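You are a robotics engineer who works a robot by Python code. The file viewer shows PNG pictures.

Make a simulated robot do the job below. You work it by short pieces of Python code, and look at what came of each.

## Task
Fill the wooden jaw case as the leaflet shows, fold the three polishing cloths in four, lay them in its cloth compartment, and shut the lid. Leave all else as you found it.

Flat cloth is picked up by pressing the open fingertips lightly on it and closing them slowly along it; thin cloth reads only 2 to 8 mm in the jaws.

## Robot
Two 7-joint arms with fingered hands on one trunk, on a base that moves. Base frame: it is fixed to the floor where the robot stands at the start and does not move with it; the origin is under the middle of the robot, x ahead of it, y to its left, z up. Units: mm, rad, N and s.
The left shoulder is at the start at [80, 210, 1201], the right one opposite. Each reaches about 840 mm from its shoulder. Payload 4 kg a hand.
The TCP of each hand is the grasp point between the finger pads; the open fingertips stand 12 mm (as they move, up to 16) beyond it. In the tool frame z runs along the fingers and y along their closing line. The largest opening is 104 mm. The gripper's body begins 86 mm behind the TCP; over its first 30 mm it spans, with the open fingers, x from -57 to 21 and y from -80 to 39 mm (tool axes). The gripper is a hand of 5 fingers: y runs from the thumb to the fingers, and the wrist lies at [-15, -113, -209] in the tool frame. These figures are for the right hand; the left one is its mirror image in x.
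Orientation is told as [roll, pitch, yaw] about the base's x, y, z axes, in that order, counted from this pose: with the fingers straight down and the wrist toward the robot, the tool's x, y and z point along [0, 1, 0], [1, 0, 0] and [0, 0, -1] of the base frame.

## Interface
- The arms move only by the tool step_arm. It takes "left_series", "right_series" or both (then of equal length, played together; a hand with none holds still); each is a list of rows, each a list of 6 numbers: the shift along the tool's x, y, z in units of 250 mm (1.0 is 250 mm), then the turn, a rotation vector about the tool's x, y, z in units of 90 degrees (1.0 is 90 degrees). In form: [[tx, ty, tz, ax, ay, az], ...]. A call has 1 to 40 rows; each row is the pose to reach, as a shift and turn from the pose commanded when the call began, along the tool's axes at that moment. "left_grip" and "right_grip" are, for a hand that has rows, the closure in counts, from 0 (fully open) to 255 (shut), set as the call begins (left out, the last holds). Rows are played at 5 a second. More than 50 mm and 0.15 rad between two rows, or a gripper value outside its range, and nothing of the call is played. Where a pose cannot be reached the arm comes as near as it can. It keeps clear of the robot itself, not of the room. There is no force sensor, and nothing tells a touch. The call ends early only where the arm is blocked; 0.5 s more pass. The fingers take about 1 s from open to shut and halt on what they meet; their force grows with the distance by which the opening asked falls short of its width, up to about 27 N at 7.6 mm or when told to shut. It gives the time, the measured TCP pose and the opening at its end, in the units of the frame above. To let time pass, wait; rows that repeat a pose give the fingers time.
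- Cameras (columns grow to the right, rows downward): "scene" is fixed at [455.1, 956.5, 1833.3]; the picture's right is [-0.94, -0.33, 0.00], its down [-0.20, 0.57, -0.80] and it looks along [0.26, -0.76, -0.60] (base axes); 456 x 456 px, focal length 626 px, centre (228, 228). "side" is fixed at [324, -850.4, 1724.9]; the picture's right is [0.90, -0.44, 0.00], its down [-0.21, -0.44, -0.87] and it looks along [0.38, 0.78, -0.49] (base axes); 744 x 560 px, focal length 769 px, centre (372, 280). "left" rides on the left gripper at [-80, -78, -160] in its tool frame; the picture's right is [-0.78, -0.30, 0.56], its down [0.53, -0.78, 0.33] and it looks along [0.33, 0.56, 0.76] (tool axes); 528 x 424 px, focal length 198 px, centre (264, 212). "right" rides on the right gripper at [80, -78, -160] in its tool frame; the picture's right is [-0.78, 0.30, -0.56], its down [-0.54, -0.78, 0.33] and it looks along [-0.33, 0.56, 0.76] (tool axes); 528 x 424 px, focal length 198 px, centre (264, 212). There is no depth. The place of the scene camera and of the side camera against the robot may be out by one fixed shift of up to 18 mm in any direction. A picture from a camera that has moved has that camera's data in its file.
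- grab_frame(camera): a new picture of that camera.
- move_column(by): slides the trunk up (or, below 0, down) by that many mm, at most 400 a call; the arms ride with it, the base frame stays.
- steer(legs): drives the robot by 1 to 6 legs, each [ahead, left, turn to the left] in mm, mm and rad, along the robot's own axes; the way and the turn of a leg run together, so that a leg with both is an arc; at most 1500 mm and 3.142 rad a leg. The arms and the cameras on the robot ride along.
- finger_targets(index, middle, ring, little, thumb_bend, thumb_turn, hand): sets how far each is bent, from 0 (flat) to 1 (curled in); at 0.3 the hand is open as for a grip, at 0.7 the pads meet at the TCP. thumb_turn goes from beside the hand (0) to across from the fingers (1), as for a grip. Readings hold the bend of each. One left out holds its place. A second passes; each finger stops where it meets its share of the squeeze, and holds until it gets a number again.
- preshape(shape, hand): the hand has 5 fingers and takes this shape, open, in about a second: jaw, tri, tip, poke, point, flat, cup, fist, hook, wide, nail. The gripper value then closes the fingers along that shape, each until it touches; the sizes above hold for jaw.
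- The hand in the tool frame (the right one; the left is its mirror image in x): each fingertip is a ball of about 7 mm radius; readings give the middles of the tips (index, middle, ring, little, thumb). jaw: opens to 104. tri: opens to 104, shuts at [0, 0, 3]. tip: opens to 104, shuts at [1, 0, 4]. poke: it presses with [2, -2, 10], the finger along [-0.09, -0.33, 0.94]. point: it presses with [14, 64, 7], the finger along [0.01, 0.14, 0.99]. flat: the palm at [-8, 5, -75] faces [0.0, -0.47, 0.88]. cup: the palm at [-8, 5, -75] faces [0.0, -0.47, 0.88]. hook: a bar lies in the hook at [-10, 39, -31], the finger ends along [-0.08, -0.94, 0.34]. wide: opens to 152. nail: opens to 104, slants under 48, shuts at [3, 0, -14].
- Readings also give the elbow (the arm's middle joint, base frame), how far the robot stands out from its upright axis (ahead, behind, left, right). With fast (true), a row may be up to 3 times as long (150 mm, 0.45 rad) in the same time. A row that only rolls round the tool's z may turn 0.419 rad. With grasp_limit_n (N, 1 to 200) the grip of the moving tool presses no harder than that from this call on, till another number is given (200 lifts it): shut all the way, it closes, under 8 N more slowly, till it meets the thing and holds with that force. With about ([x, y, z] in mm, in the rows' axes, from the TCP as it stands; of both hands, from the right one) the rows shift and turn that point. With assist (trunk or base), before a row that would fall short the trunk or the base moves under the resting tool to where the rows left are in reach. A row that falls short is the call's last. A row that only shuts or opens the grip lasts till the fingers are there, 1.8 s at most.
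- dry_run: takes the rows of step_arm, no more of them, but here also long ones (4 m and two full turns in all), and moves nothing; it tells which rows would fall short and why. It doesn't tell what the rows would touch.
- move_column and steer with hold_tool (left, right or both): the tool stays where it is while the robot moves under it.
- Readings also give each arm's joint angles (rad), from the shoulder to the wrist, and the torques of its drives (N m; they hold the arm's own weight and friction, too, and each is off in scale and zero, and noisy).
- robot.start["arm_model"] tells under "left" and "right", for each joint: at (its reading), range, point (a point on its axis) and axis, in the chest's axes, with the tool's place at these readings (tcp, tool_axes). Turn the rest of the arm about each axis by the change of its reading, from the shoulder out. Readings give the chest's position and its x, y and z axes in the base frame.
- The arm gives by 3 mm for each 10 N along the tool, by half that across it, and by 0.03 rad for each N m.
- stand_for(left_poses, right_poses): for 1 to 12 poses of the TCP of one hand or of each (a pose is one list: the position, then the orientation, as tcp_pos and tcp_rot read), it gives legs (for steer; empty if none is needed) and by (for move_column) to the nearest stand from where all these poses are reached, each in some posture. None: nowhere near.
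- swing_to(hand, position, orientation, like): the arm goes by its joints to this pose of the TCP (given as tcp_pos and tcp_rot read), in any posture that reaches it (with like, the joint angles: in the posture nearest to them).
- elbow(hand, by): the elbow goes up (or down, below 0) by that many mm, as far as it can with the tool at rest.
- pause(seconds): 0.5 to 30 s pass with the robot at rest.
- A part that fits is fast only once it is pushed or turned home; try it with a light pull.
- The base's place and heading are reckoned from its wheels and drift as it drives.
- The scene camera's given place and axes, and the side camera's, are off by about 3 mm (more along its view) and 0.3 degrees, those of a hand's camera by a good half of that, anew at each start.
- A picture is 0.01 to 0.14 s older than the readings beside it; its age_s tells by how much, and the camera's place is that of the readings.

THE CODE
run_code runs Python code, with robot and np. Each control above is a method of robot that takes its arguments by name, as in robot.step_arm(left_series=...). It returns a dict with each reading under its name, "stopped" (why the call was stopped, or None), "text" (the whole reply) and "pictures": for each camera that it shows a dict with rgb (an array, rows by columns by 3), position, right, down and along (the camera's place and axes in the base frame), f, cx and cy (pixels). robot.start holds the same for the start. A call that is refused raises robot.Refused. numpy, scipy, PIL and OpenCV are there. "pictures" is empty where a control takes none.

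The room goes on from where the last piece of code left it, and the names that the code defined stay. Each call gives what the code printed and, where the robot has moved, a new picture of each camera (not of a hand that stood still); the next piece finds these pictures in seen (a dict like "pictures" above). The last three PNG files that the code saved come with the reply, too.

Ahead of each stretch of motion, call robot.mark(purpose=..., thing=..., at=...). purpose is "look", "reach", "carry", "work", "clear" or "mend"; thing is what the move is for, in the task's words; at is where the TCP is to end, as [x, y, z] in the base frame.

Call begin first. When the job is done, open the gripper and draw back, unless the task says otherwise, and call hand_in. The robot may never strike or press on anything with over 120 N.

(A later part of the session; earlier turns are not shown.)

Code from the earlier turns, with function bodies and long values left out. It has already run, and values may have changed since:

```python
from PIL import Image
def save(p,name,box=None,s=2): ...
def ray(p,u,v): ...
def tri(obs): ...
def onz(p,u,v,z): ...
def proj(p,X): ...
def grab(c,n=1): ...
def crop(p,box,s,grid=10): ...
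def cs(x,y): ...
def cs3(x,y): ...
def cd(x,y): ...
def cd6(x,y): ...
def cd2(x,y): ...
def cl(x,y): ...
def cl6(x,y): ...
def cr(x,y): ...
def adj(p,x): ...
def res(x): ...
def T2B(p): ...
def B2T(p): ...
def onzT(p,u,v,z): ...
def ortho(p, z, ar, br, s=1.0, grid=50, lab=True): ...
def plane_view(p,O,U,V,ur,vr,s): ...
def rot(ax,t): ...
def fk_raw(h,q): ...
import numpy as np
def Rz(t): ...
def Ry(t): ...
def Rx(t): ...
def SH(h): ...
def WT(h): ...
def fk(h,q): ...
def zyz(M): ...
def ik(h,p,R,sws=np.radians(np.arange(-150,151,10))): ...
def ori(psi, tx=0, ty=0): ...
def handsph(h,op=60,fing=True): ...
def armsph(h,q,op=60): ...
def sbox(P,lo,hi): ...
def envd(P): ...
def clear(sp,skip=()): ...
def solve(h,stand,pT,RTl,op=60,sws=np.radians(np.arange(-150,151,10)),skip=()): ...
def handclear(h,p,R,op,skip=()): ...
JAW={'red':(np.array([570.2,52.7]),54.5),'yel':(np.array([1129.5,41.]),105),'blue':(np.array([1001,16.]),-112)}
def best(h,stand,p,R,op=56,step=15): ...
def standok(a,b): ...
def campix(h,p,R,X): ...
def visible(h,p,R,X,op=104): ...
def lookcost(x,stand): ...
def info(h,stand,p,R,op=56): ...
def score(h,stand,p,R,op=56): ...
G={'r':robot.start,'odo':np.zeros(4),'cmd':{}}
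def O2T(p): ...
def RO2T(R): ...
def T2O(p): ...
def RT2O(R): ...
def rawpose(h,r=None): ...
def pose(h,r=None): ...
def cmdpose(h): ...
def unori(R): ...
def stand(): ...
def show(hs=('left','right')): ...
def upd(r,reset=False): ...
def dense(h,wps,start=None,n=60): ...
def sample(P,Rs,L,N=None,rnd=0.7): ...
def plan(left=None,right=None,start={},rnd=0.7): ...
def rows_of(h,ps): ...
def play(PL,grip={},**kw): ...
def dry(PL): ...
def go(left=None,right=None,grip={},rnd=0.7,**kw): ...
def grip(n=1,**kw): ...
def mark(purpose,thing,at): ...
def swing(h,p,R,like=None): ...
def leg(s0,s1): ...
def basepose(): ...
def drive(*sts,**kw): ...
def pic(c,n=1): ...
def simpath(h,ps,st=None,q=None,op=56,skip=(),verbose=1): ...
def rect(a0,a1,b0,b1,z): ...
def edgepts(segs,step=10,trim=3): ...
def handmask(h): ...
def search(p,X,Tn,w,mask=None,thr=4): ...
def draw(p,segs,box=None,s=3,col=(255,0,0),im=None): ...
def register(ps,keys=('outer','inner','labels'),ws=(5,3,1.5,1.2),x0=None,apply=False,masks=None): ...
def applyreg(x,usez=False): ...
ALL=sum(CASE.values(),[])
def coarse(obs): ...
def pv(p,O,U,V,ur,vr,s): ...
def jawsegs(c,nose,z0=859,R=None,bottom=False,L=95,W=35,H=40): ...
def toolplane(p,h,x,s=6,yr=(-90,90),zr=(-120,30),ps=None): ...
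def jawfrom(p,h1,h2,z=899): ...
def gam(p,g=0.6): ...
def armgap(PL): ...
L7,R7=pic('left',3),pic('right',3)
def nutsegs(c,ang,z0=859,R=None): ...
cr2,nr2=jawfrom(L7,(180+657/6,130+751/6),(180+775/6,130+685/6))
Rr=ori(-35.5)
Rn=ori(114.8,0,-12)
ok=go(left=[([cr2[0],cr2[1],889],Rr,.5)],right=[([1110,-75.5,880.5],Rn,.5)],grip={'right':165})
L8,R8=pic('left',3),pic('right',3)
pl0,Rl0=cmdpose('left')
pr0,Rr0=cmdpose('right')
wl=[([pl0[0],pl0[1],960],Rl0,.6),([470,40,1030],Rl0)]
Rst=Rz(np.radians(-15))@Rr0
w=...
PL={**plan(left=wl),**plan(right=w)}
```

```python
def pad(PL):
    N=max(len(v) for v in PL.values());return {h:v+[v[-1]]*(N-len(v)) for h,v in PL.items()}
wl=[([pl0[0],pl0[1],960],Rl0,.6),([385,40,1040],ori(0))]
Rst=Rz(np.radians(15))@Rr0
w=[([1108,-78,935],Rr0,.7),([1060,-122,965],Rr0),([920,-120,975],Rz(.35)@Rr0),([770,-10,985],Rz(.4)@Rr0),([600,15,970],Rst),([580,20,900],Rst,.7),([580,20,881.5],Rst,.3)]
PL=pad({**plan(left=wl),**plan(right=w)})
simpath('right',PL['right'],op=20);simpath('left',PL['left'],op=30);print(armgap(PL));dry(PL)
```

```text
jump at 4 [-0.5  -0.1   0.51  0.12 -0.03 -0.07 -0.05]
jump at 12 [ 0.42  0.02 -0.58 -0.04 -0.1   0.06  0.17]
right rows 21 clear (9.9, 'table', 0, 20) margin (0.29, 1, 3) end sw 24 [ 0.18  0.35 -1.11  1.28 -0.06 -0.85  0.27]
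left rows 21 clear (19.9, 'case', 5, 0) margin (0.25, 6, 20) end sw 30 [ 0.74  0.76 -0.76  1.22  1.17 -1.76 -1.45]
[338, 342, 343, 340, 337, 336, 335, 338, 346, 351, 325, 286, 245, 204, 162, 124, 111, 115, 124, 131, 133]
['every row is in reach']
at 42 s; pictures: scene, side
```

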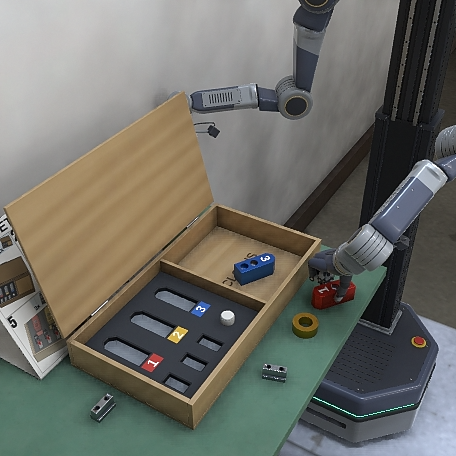

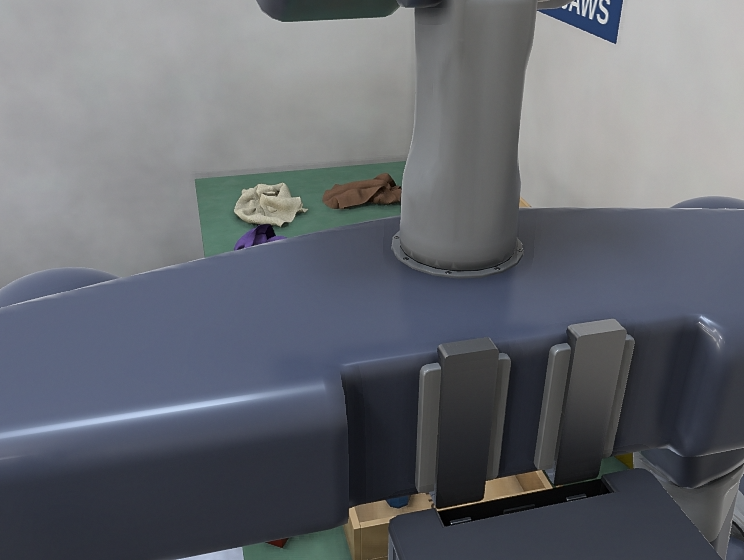

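```python
mark('carry','T-nut',[580,20,881])
ok=play(PL);show()
if ok:grip(right=160)
Ry_=ori(15,0,33)
cy=np.array([1130,43.]);dy=np.array([np.cos(np.radians(105)),np.sin(np.radians(105))])
w=[([580,20,965],Rst),([760,-40,1000],ori(105,0,5)),([930,-150,1010],ori(60,0,20)),([1110,-130,985],ori(22,0,30)),([cy[0]+4,cy[1]-22,940],Ry_,.7)]
PL=plan(right=w);simpath('right',PL['right'],op=50,verbose=2);dry(PL)
```

```text
left joints allow a turn about the tool's z of: [1.92, -2.967] | right joints allow a turn about the tool's z of: [1.92, -1.92]
t 47.3 stopped None stand [ 620.1 -445.9   90.7 1395.5]
left [ 383.5   38.9 1041.3] [-0.2  0.  -0.2] open 24.7 tri q [0.778, 0.794, -0.857, 1.222, 1.237, -1.719, -1.436] elb [ 254. -240. 1176.]
right [580.8  21.4 886.4] [129.6  -0.3 -12. ] open 0.0 tri q [0.246, 0.384, -1.216, 1.292, -0.035, -0.859, 0.318] elb [ 872. -268. 1114.]
right joints allow a turn about the tool's z of: [1.92, -1.92]
t 48.5 stopped None stand [ 619.9 -445.9   90.7 1395.5]
right [580.8  21.  886.6] [129.6  -0.3 -12. ] open 37.9 tri q [0.248, 0.382, -1.216, 1.293, -0.037, -0.86, 0.316] elb [ 872. -270. 1114.]
0 [580.  20. 895.] [130.  -0. -12.] 27 [ 0.24  0.38 -1.2   1.32 -0.03 -0.89  0.29] (23.6, 'table', 0)
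1 [580.  20. 934.] [130.   0. -12.] 27 [ 0.26  0.4  -1.19  1.44  0.01 -1.01  0.26] (37.3, 'case', 6)
2 [593.  16. 965.] [128.  -0. -11.] 24 [ 0.31  0.38 -1.17  1.56  0.03 -1.11  0.21] (38.9, 'case', 6)
3 [630.   3. 975.] [123.  -1.  -7.] 15 [ 0.51  0.23 -1.17  1.69  0.02 -1.14  0.11] (35.3, 'case', 6)
4 [670. -10. 982.] [117.  -1.  -4.] 3 [ 0.72  0.05 -1.14  1.81  0.02 -1.16 -0.06] (42.4, 'case', 0)
5 [709. -23. 990.] [112.  -1.   0.] -6 [ 0.76 -0.1  -0.94  1.9   0.06 -1.2  -0.23] (50.8, 'case', 6)
6 [748. -37. 997.] [106.  -0.   4.] -9 [ 0.78 -0.17 -0.76  1.98  0.14 -1.25 -0.32] (60.6, 'case', 6)
7 [ 779.  -52. 1001.] [100.  -1.   7.] -12 [ 0.81 -0.26 -0.63  2.05  0.19 -1.26 -0.37] (63.3, 'case', 3)
8 [ 806.  -70. 1003.] [93. -1.  9.] -15 [ 0.88 -0.36 -0.53  2.1   0.23 -1.24 -0.42] (62.0, 'case', 3)
9 [ 833.  -87. 1004.] [86. -1. 11.] -15 [ 0.92 -0.42 -0.42  2.15  0.3  -1.23 -0.45] (63.7, 'case', 3)
10 [ 860. -105. 1006.] [79. -1. 14.] -12 [ 0.94 -0.46 -0.29  2.18  0.38 -1.23 -0.46] (55.2, 'lid', 20)
11 [ 887. -122. 1007.] [72. -1. 16.] -9 [ 1.01 -0.49 -0.2   2.19  0.46 -1.25 -0.47] (46.3, 'lid', 5)
12 [ 914. -139. 1009.] [65. -1. 19.] -6 [ 1.12 -0.49 -0.13  2.2   0.53 -1.29 -0.48] (43.6, 'lid', 5)
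13 [ 944. -148. 1008.] [57. -0. 21.] -3 [ 1.17 -0.45 -0.07  2.17  0.58 -1.3  -0.45] (53.4, 'lid', 2)
14 [ 978. -145. 1003.] [50. -1. 23.] -3 [ 1.26 -0.39 -0.09  2.11  0.58 -1.28 -0.39] (60.7, 'lid', 0)
15 [1012. -141.  999.] [43. -1. 25.] -3 [ 1.33 -0.32 -0.11  2.04  0.58 -1.24 -0.31] (78.4, 'lid', 0)
16 [1046. -137.  994.] [36. -1. 26.] -3 [ 1.38 -0.26 -0.14  1.97  0.56 -1.18 -0.22] (83.0, 'wall', 20)
17 [1080. -133.  989.] [29. -1. 28.] -3 [ 1.44 -0.2  -0.18  1.9   0.53 -1.12 -0.1 ] (53.7, 'wall', 20)
18 [1107. -123.  983.] [23. -0. 30.] -3 [ 1.5  -0.14 -0.27  1.83  0.48 -1.05  0.02] (31.7, 'wall', 20)
19 [1115.  -98.  975.] [21. -0. 31.] -3 [ 1.53 -0.1  -0.38  1.76  0.41 -0.97  0.14] (24.3, 'wall', 5)
20 [1120.  -70.  967.] [19. -0. 31.] -3 [ 1.74 -0.06 -0.69  1.69  0.34 -0.9   0.26] (19.9, 'wall', 5)
jump at 21 [-0.81  0.07  0.69 -0.08 -0.07  0.07  0.17]
21 [1124.  -42.  959.] [18. -0. 32.] 0 [ 0.94  0.01  0.    1.61  0.27 -0.83  0.42] (15.5, 'wall', 5)
22 [1129.  -13.  950.] [17. -0. 32.] 0 [ 0.86  0.07 -0.    1.51  0.2  -0.77  0.54] (11.1, 'wall', 5)
23 [1133.   12.  943.] [15. -0. 33.] 0 [ 0.81  0.13  0.    1.43  0.13 -0.73  0.64] (7.1, 'wall', 5)
24 [1134.   21.  940.] [15.  0. 33.] 0 [ 0.79  0.15  0.    1.39  0.1  -0.71  0.68] (5.7, 'wall', 5)
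right rows 25 clear (5.7, 'wall', 5, 24) margin (0.12, 1, 20) end sw 0 [ 0.79  0.15  0.    1.39  0.1  -0.71  0.68]
['every row is in reach']
at 49 s; pictures: scene, right, left, side
```

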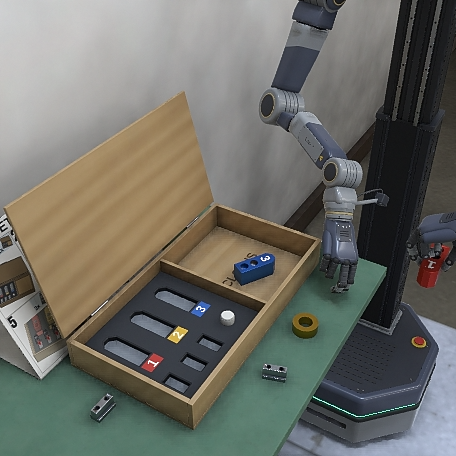

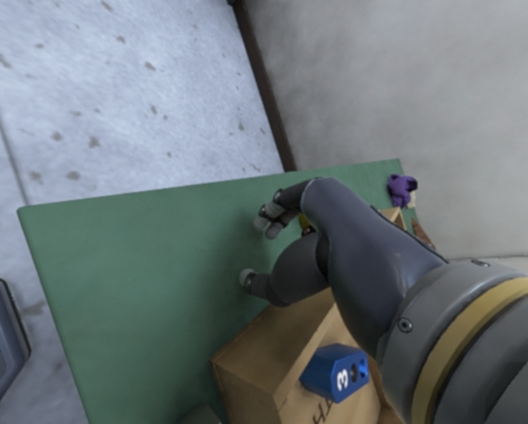

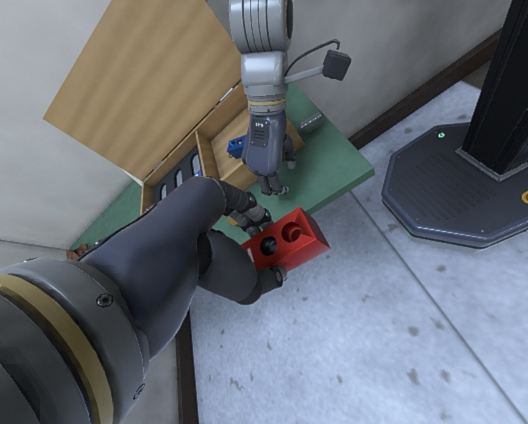

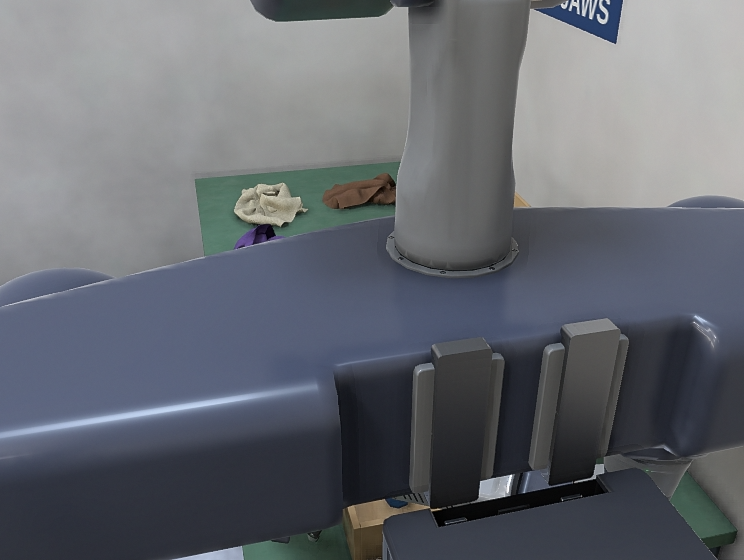

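```python
L9,R9,S9,D9=pic('left',5),pic('right',3),pic('scene',3),pic('side',3)
crop(gam(L9,.8),(270,85,350,165),12).save('a.png');crop(gam(R9),(150,364,260,424),9).save('b.png');crop(gam(D9),(300,470,744,560),3).save('c.png')
print(onzT(L9,310,122,869),onzT(R9,200,418,869))
```

```text
[685.9 -81.8 869. ] [670.9 -68.7 869. ]
at 49 s; pictures: a.png, b.png, c.png
```

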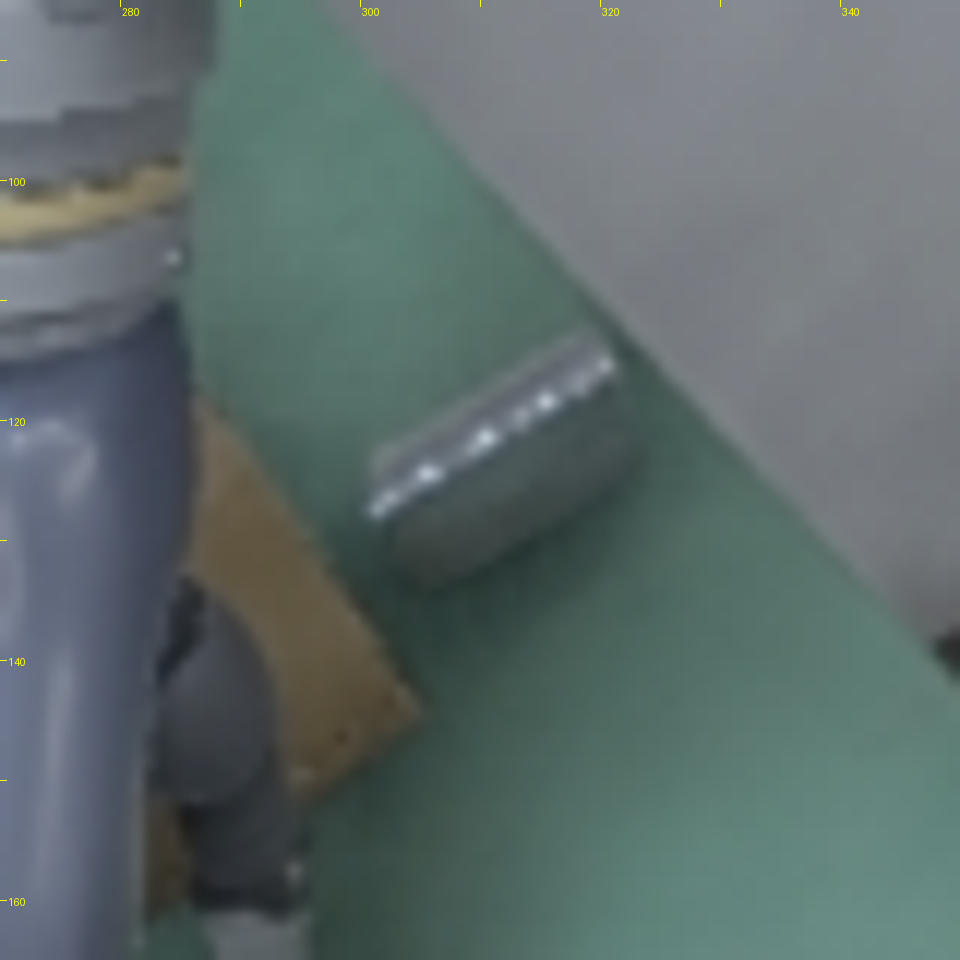

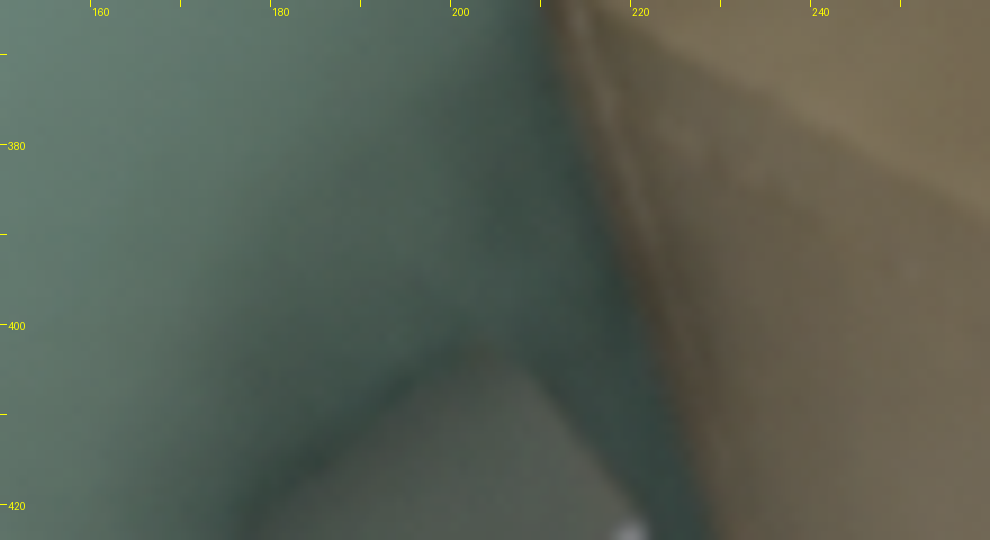

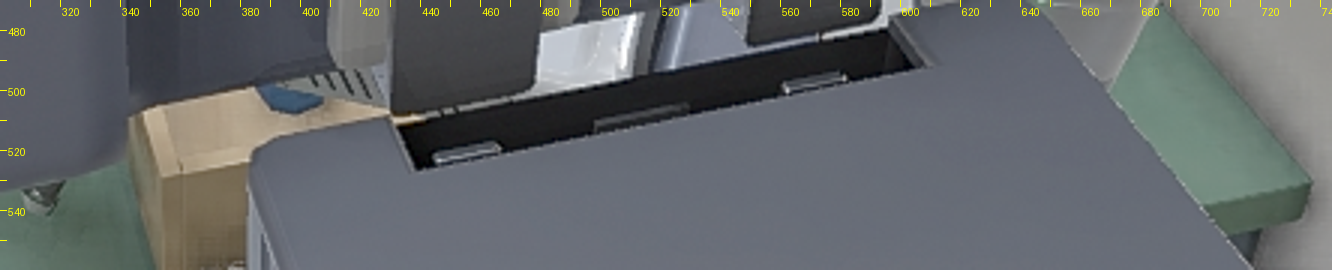

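```python
f=lambda x,y,z:onzT(L9,270+x/12,85+y/12,z)
print('case corner',f(428,712,859))
print('flange low edge',f(437,597,859),f(643,455,859),'flange top edge',f(372,516,880),f(613,362,880),'flange far top',f(372,460,878),f(582,328,878))
print('right cam',onzT(R9,150+487/9,364+345/9,859),onzT(R9,150+240/9,364+538/9,859),onzT(R9,150+632/9,364+533/9,880),onzT(R9,150+612/9,364+4/9,859))
```

```text
case corner [647.7 -46.6 859. ]
flange low edge [670.9 -60.1 859. ] [ 666.7 -103.2  859. ] flange top edge [676.6 -58.2 880. ] [ 668.1 -105.7  880. ] flange far top [691.4 -64.3 878. ] [ 682.8 -106.1  878. ]
right cam [672.4 -60.1 859. ] [667.9 -80.6 859. ] [677.2 -61.1 880. ] [657.2 -41.1 859. ]
at 49 s; pictures: none, as the robot has not moved
```

```python
Ry_=ori(15,0,28)
w=[([580,20,965],Rst),([760,-10,975],ori(125,0,0)),([920,-125,975],ori(105,0,5)),([1075,-125,965],ori(55,0,18)),([1118,-50,955],ori(20,0,27)),([cy[0]-1,cy[1]-8,935],Ry_,.7)]
PL=plan(right=w);simpath('right',PL['right'],op=50);dry(PL)
mark('reach','jaw 2 (yellow)',[*cy,888])
play(PL,{'right':130});show(['right'])
R10=pic('right',3)
draw(gam(R10),ALL+jawsegs(cy,105,bottom=True),(120,110,380,340),5).save('a.png')
```

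```text
right rows 27 clear (9.1, 'lid', 26, 23) margin (0.22, 1, 16) end sw 0 [ 0.71  0.2  -0.    1.35 -0.06 -0.77  0.8 ]
['every row is in reach']
right joints allow a turn about the tool's z of: [2.443, -2.443]
t 54.4 stopped None stand [ 619.9 -446.9   90.7 1395. ]
right [1129.8   34.3  936.6] [14.9  0.1 28.1] open 49.4 tri q [1.182, 0.236, -0.593, 1.361, -0.03, -0.782, 0.956] elb [ 885. -356. 1098.]
at 54 s; pictures: scene, right, side, a.png
```

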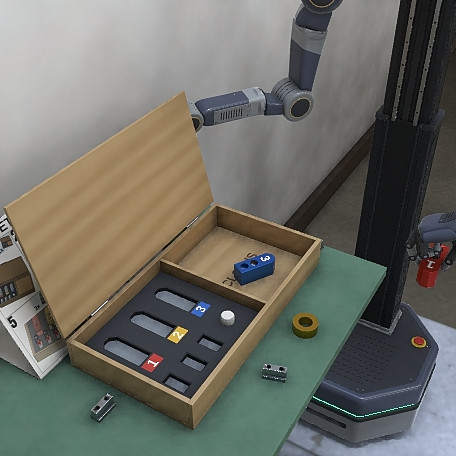

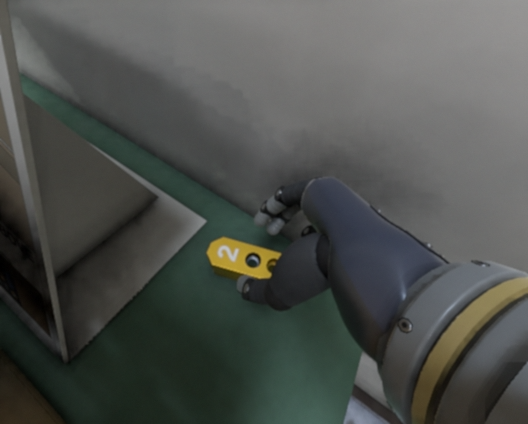

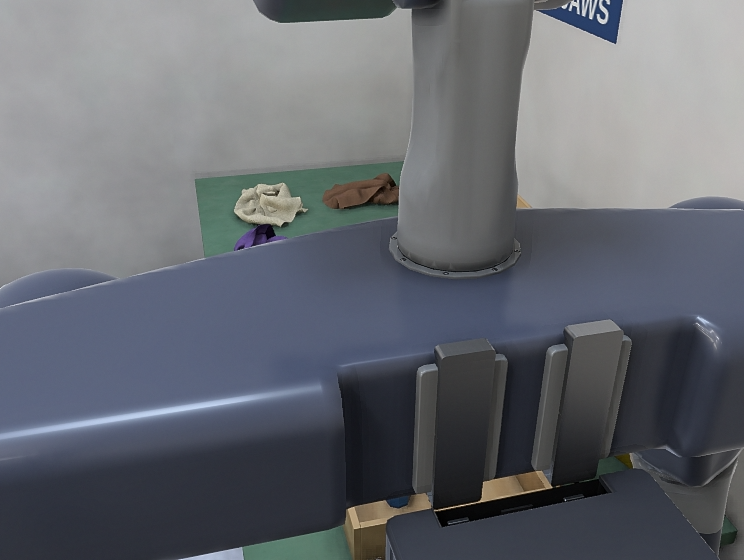

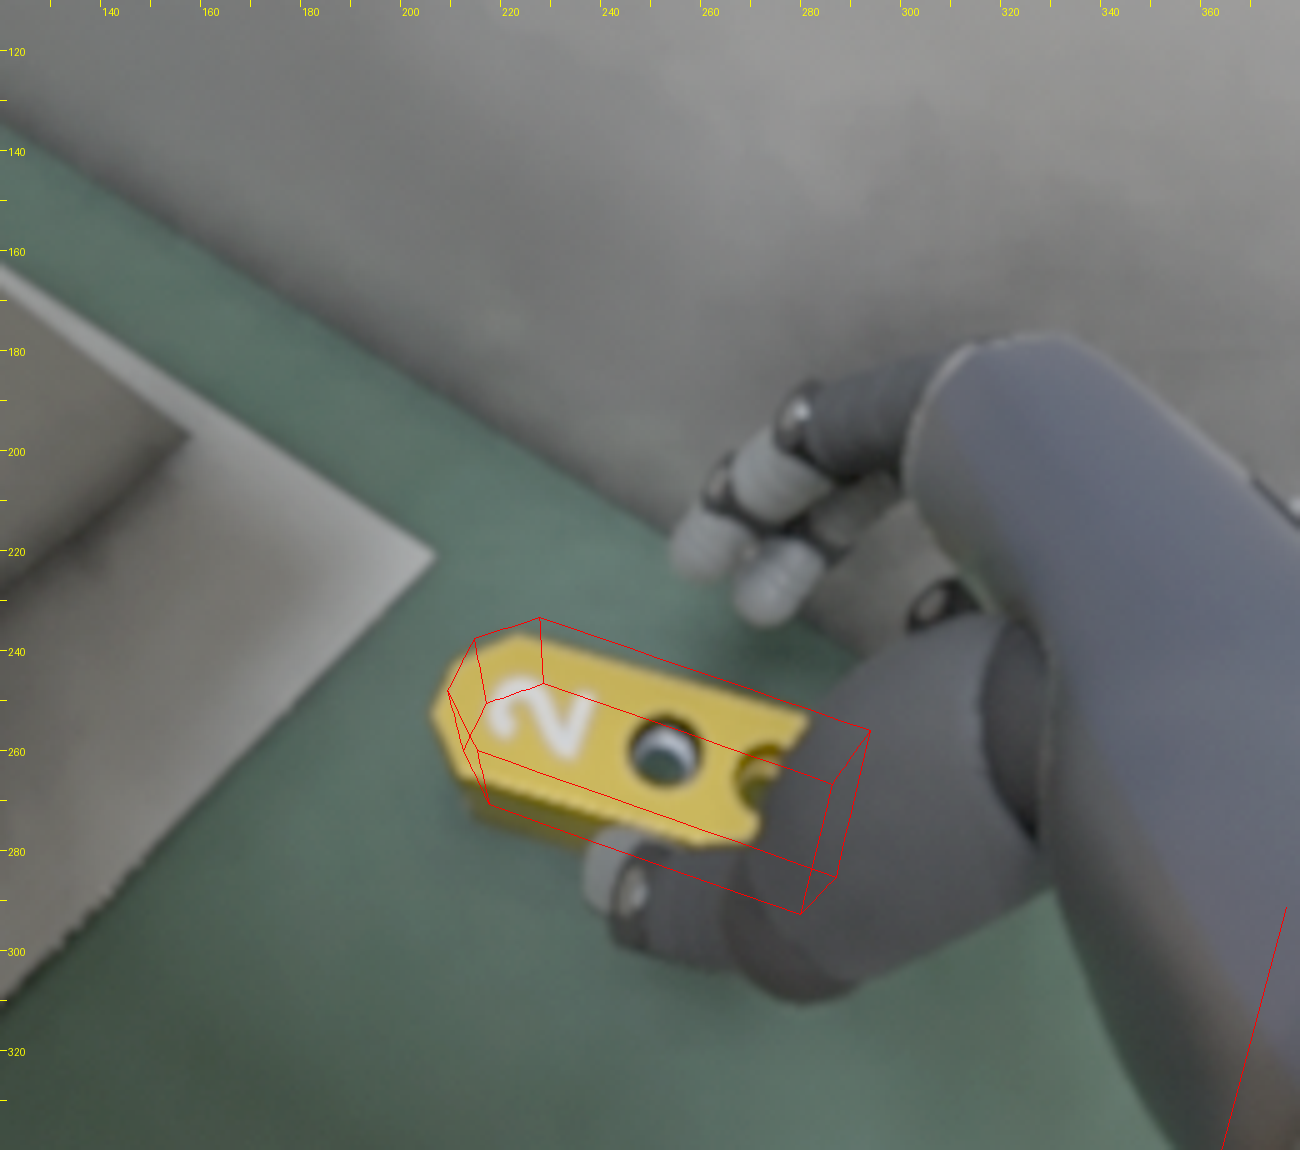

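```python
cy2,ny2=jawfrom(R10,(120+666/5,110+752/5),(120+769/5,110+778/5));print(cy2,ny2)
e=[onzT(R10,120+x/5,110+y/5,899) for x,y in((519,633),(808,714),(459,777),(700,845),(431,712),(451,665))];print(e)
d=(e[0]-e[1]+e[2]-e[3])[:2];ny2=np.degrees(np.arctan2(d[1],d[0]));print(ny2)
G['cmd'].pop('right')
Ry_=ori(ny2-90,0,28)
PL=plan(right=[([cy2[0],cy2[1],887],Ry_,.45)]);simpath('right',PL['right'],op=50)
print(handclear('right',np.array([cy2[0],cy2[1],887]),Ry_,50))
```

```text
holes [1127.5   38.3  899. ] [1135.8   15.8  899. ] 24.0
[1125.943   42.522] 110.24845736208783
[array([1131.6,   83.3,  899. ]), array([1154.2,   15.9,  899. ]), array([1097.1,   72.1,  899. ]), array([1114.5,   20.8,  899. ]), array([1105. ,   86.8,  899. ]), array([1116.2,   90.7,  899. ])]
108.62299286718259
right rows 4 clear (10.9, 'wall', 5, 0) margin (0.72, 1, 0) end sw 9 [ 1.07  0.25 -0.48  1.16  0.02 -0.6   0.85]
(13.2, 'table', 3)
at 54 s; pictures: none, as the robot has not moved
```

```python
Ry_=ori(17.8,0,28)
ok=go(right=[([cy2[0],cy2[1],887],Ry_,.45)])
if ok:grip(right=255,n=2)
print(G['r']['right_fingertips'])
R11=pic('right',3);draw(gam(R11),jawsegs(cy2,108,bottom=True),(180,170,330,310),7).save('a.png')
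```

```text
right joints allow a turn about the tool's z of: [1.92, -0.175]
t 55.6 stopped None stand [ 619.7 -447.2   90.7 1395.1]
right [1125.7   43.1  888.4] [17.8 -0.1 27.8] open 49.4 tri q [1.147, 0.26, -0.595, 1.178, -0.005, -0.616, 0.934] elb [ 890. -352. 1102.]
right joints allow a turn about the tool's z of: [1.92, -0.175]
t 57.1 stopped None stand [ 619.9 -446.8   90.7 1395. ]
right [1126.1   43.4  888. ] [18.  -0.2 27.8] open 28.4 tri q [1.15, 0.26, -0.597, 1.178, -0.002, -0.613, 0.927] elb [ 890. -352. 1102.]
[[9.1, 23.2, 4.1], [-9.2, 22.9, 2.8], [-25.0, -6.7, -59.1], [-36.5, -7.4, -64.8], [1.3, -19.9, 2.7]]
at 57 s; pictures: scene, right, side, a.png
```

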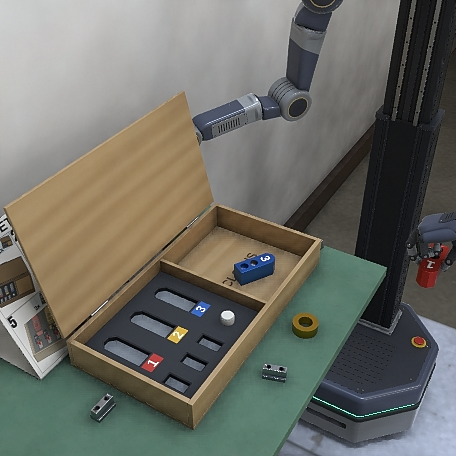

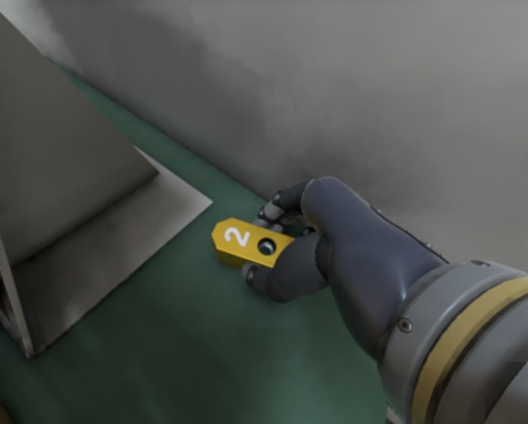

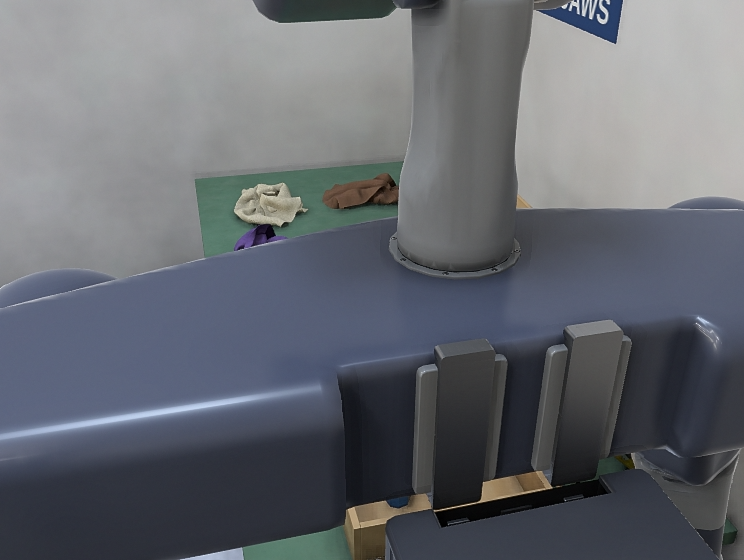

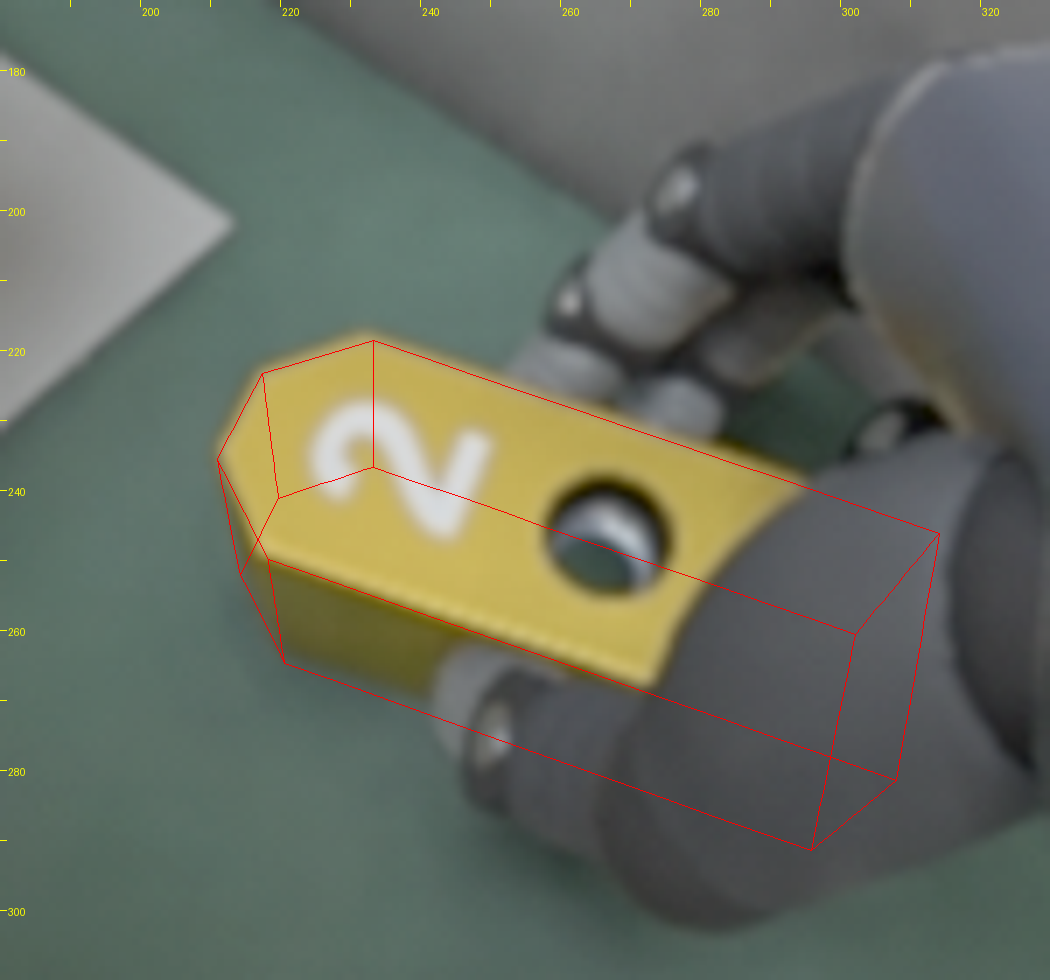

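```python
p0,R0=cmdpose('right')
w=[([p0[0]-2,p0[1]-8,930],R0,.5),([1112,-120,965],Rz(.15)@R0,.8),([930,-140,985],Rz(.6)@R0,.8),([800,-60,1020],Rz(.4)@R0,.8),([770,20,1050],R0,.8)]
PL=plan(right=w);simpath('right',PL['right'],op=30);dry(PL)
mark('carry','jaw 2 (yellow)',[849,343,912])
play(PL);show()
```

```text
jump at 5 [-0.74 -0.08  0.88  0.08  0.11 -0.07 -0.21]
right rows 22 clear (12.6, 'lid', 26, 3) margin (-0.01, 2, 19) end sw -75 [ 1.56 -1.06 -1.24  1.87 -1.32 -0.7   1.2 ]
['every row is in reach']
right joints allow a turn about the tool's z of: [0.698, -6.283]
t 62.0 stopped None stand [ 618.3 -445.3   90.7 1395.1]
left [ 382.1   40.3 1041.4] [-0.2  0.  -0.2] open 23.2 tri q [0.778, 0.794, -0.857, 1.22, 1.237, -1.719, -1.438] elb [ 254. -240. 1176.]
right [ 769.9   19.8 1051.5] [18.1  0.1 28.2] open 26.7 tri q [1.595, -1.159, -1.176, 1.885, -1.332, -0.599, 1.127] elb [ 552. -384. 1282.]
at 62 s; pictures: scene, right, side
```

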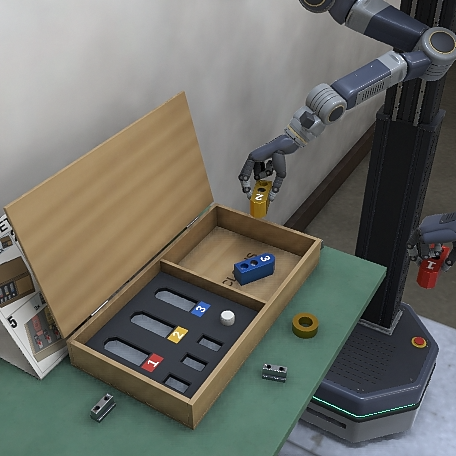

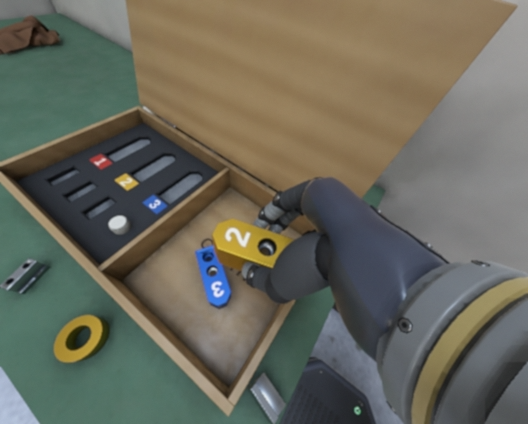

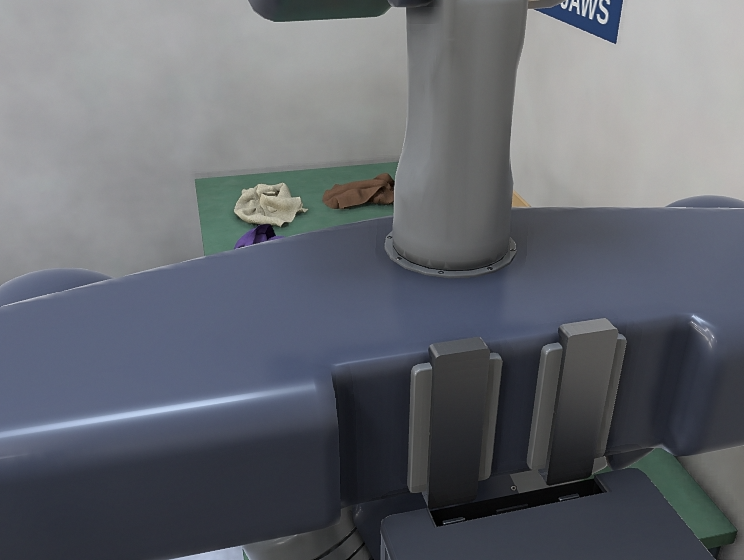

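```python
L12,R12=pic('left',3),pic('right',3)
im=Image.new('RGB',(1500,1400))
for i,p in enumerate((L8,L12)):im.paste(crop(gam(p),(200,170,350,310),5),(750*i,0))
for i,p in enumerate((R11,R12)):im.paste(crop(gam(p),(180,170,330,310),5),(750*i,700))
im.save('a.png');print(G['r']['left_fingertips'],G['r']['right_fingertips'])
crop(gam(R12),(220,350,310,424),10).save('b.png')
```

```text
[[-9.7, 21.1, 5.5], [9.3, 21.1, 4.2], [25.1, -3.7, -66.5], [37.0, -5.4, -70.9], [0.2, -22.9, 2.5]] [[8.2, 23.6, 4.6], [-9.2, 22.8, 3.8], [-25.4, -3.7, -66.4], [-37.7, -6.4, -71.2], [-0.3, -19.8, 2.8]]
at 62 s; pictures: a.png, b.png
```

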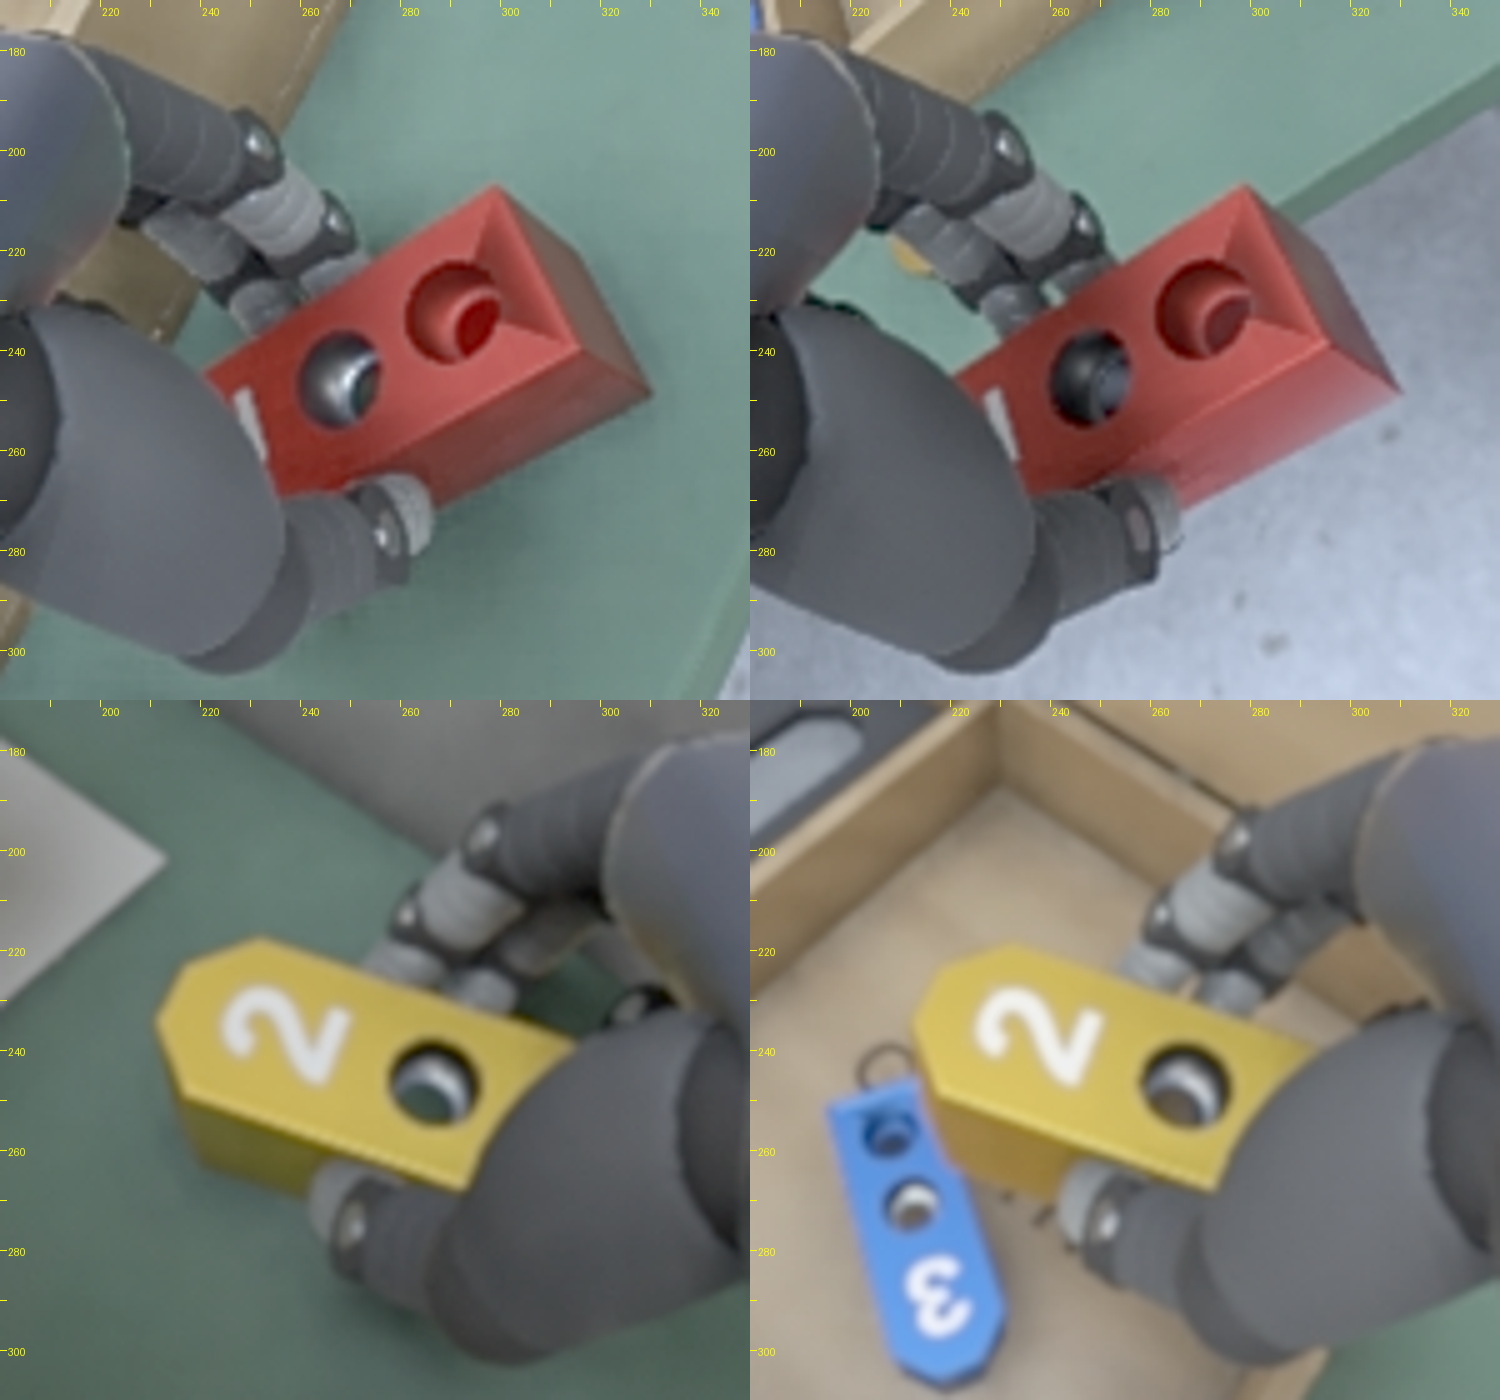

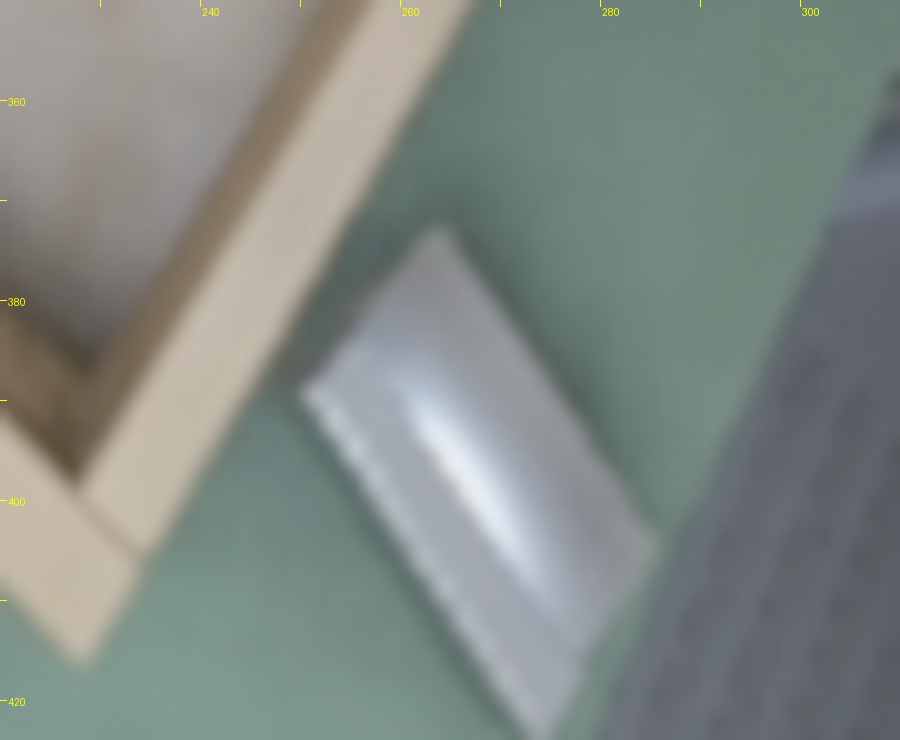

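```python
mark('carry','jaw 1 (red) and jaw 2 (yellow)',[745,605,1040])
drive((200,-440,45),(120,0,8),(255,370,0))
L13,R13=pic('left',3),pic('right',3)
draw(L13,ALL,None,2.5).save('a.png');draw(R13,ALL,None,2.5).save('b.png')
```

```text
[[-154.72  406.43   -0.8 ]
 [ 126.93  437.02   -0.65]
 [ 160.61  359.97   -0.14]]
base [302.8 354.7  -4.5]
t 69.6 stopped None stand [ 310.1  353.6   -4.6 1394.9]
left [ 816.2  545.9 1041.2] [-95.5   0.   -0.1] open 23.2 tri q [0.777, 0.794, -0.857, 1.223, 1.237, -1.719, -1.435] elb [ 553.  700. 1176.]
right [ 757.5  160.2 1050.2] [-77.8   0.2  28.1] open 0.1 tri q [1.599, -1.162, -1.178, 1.883, -1.344, -0.604, 1.14] elb [ 384.  419. 1282.]
at 70 s; pictures: scene, right, left, side, a.png, b.png
```

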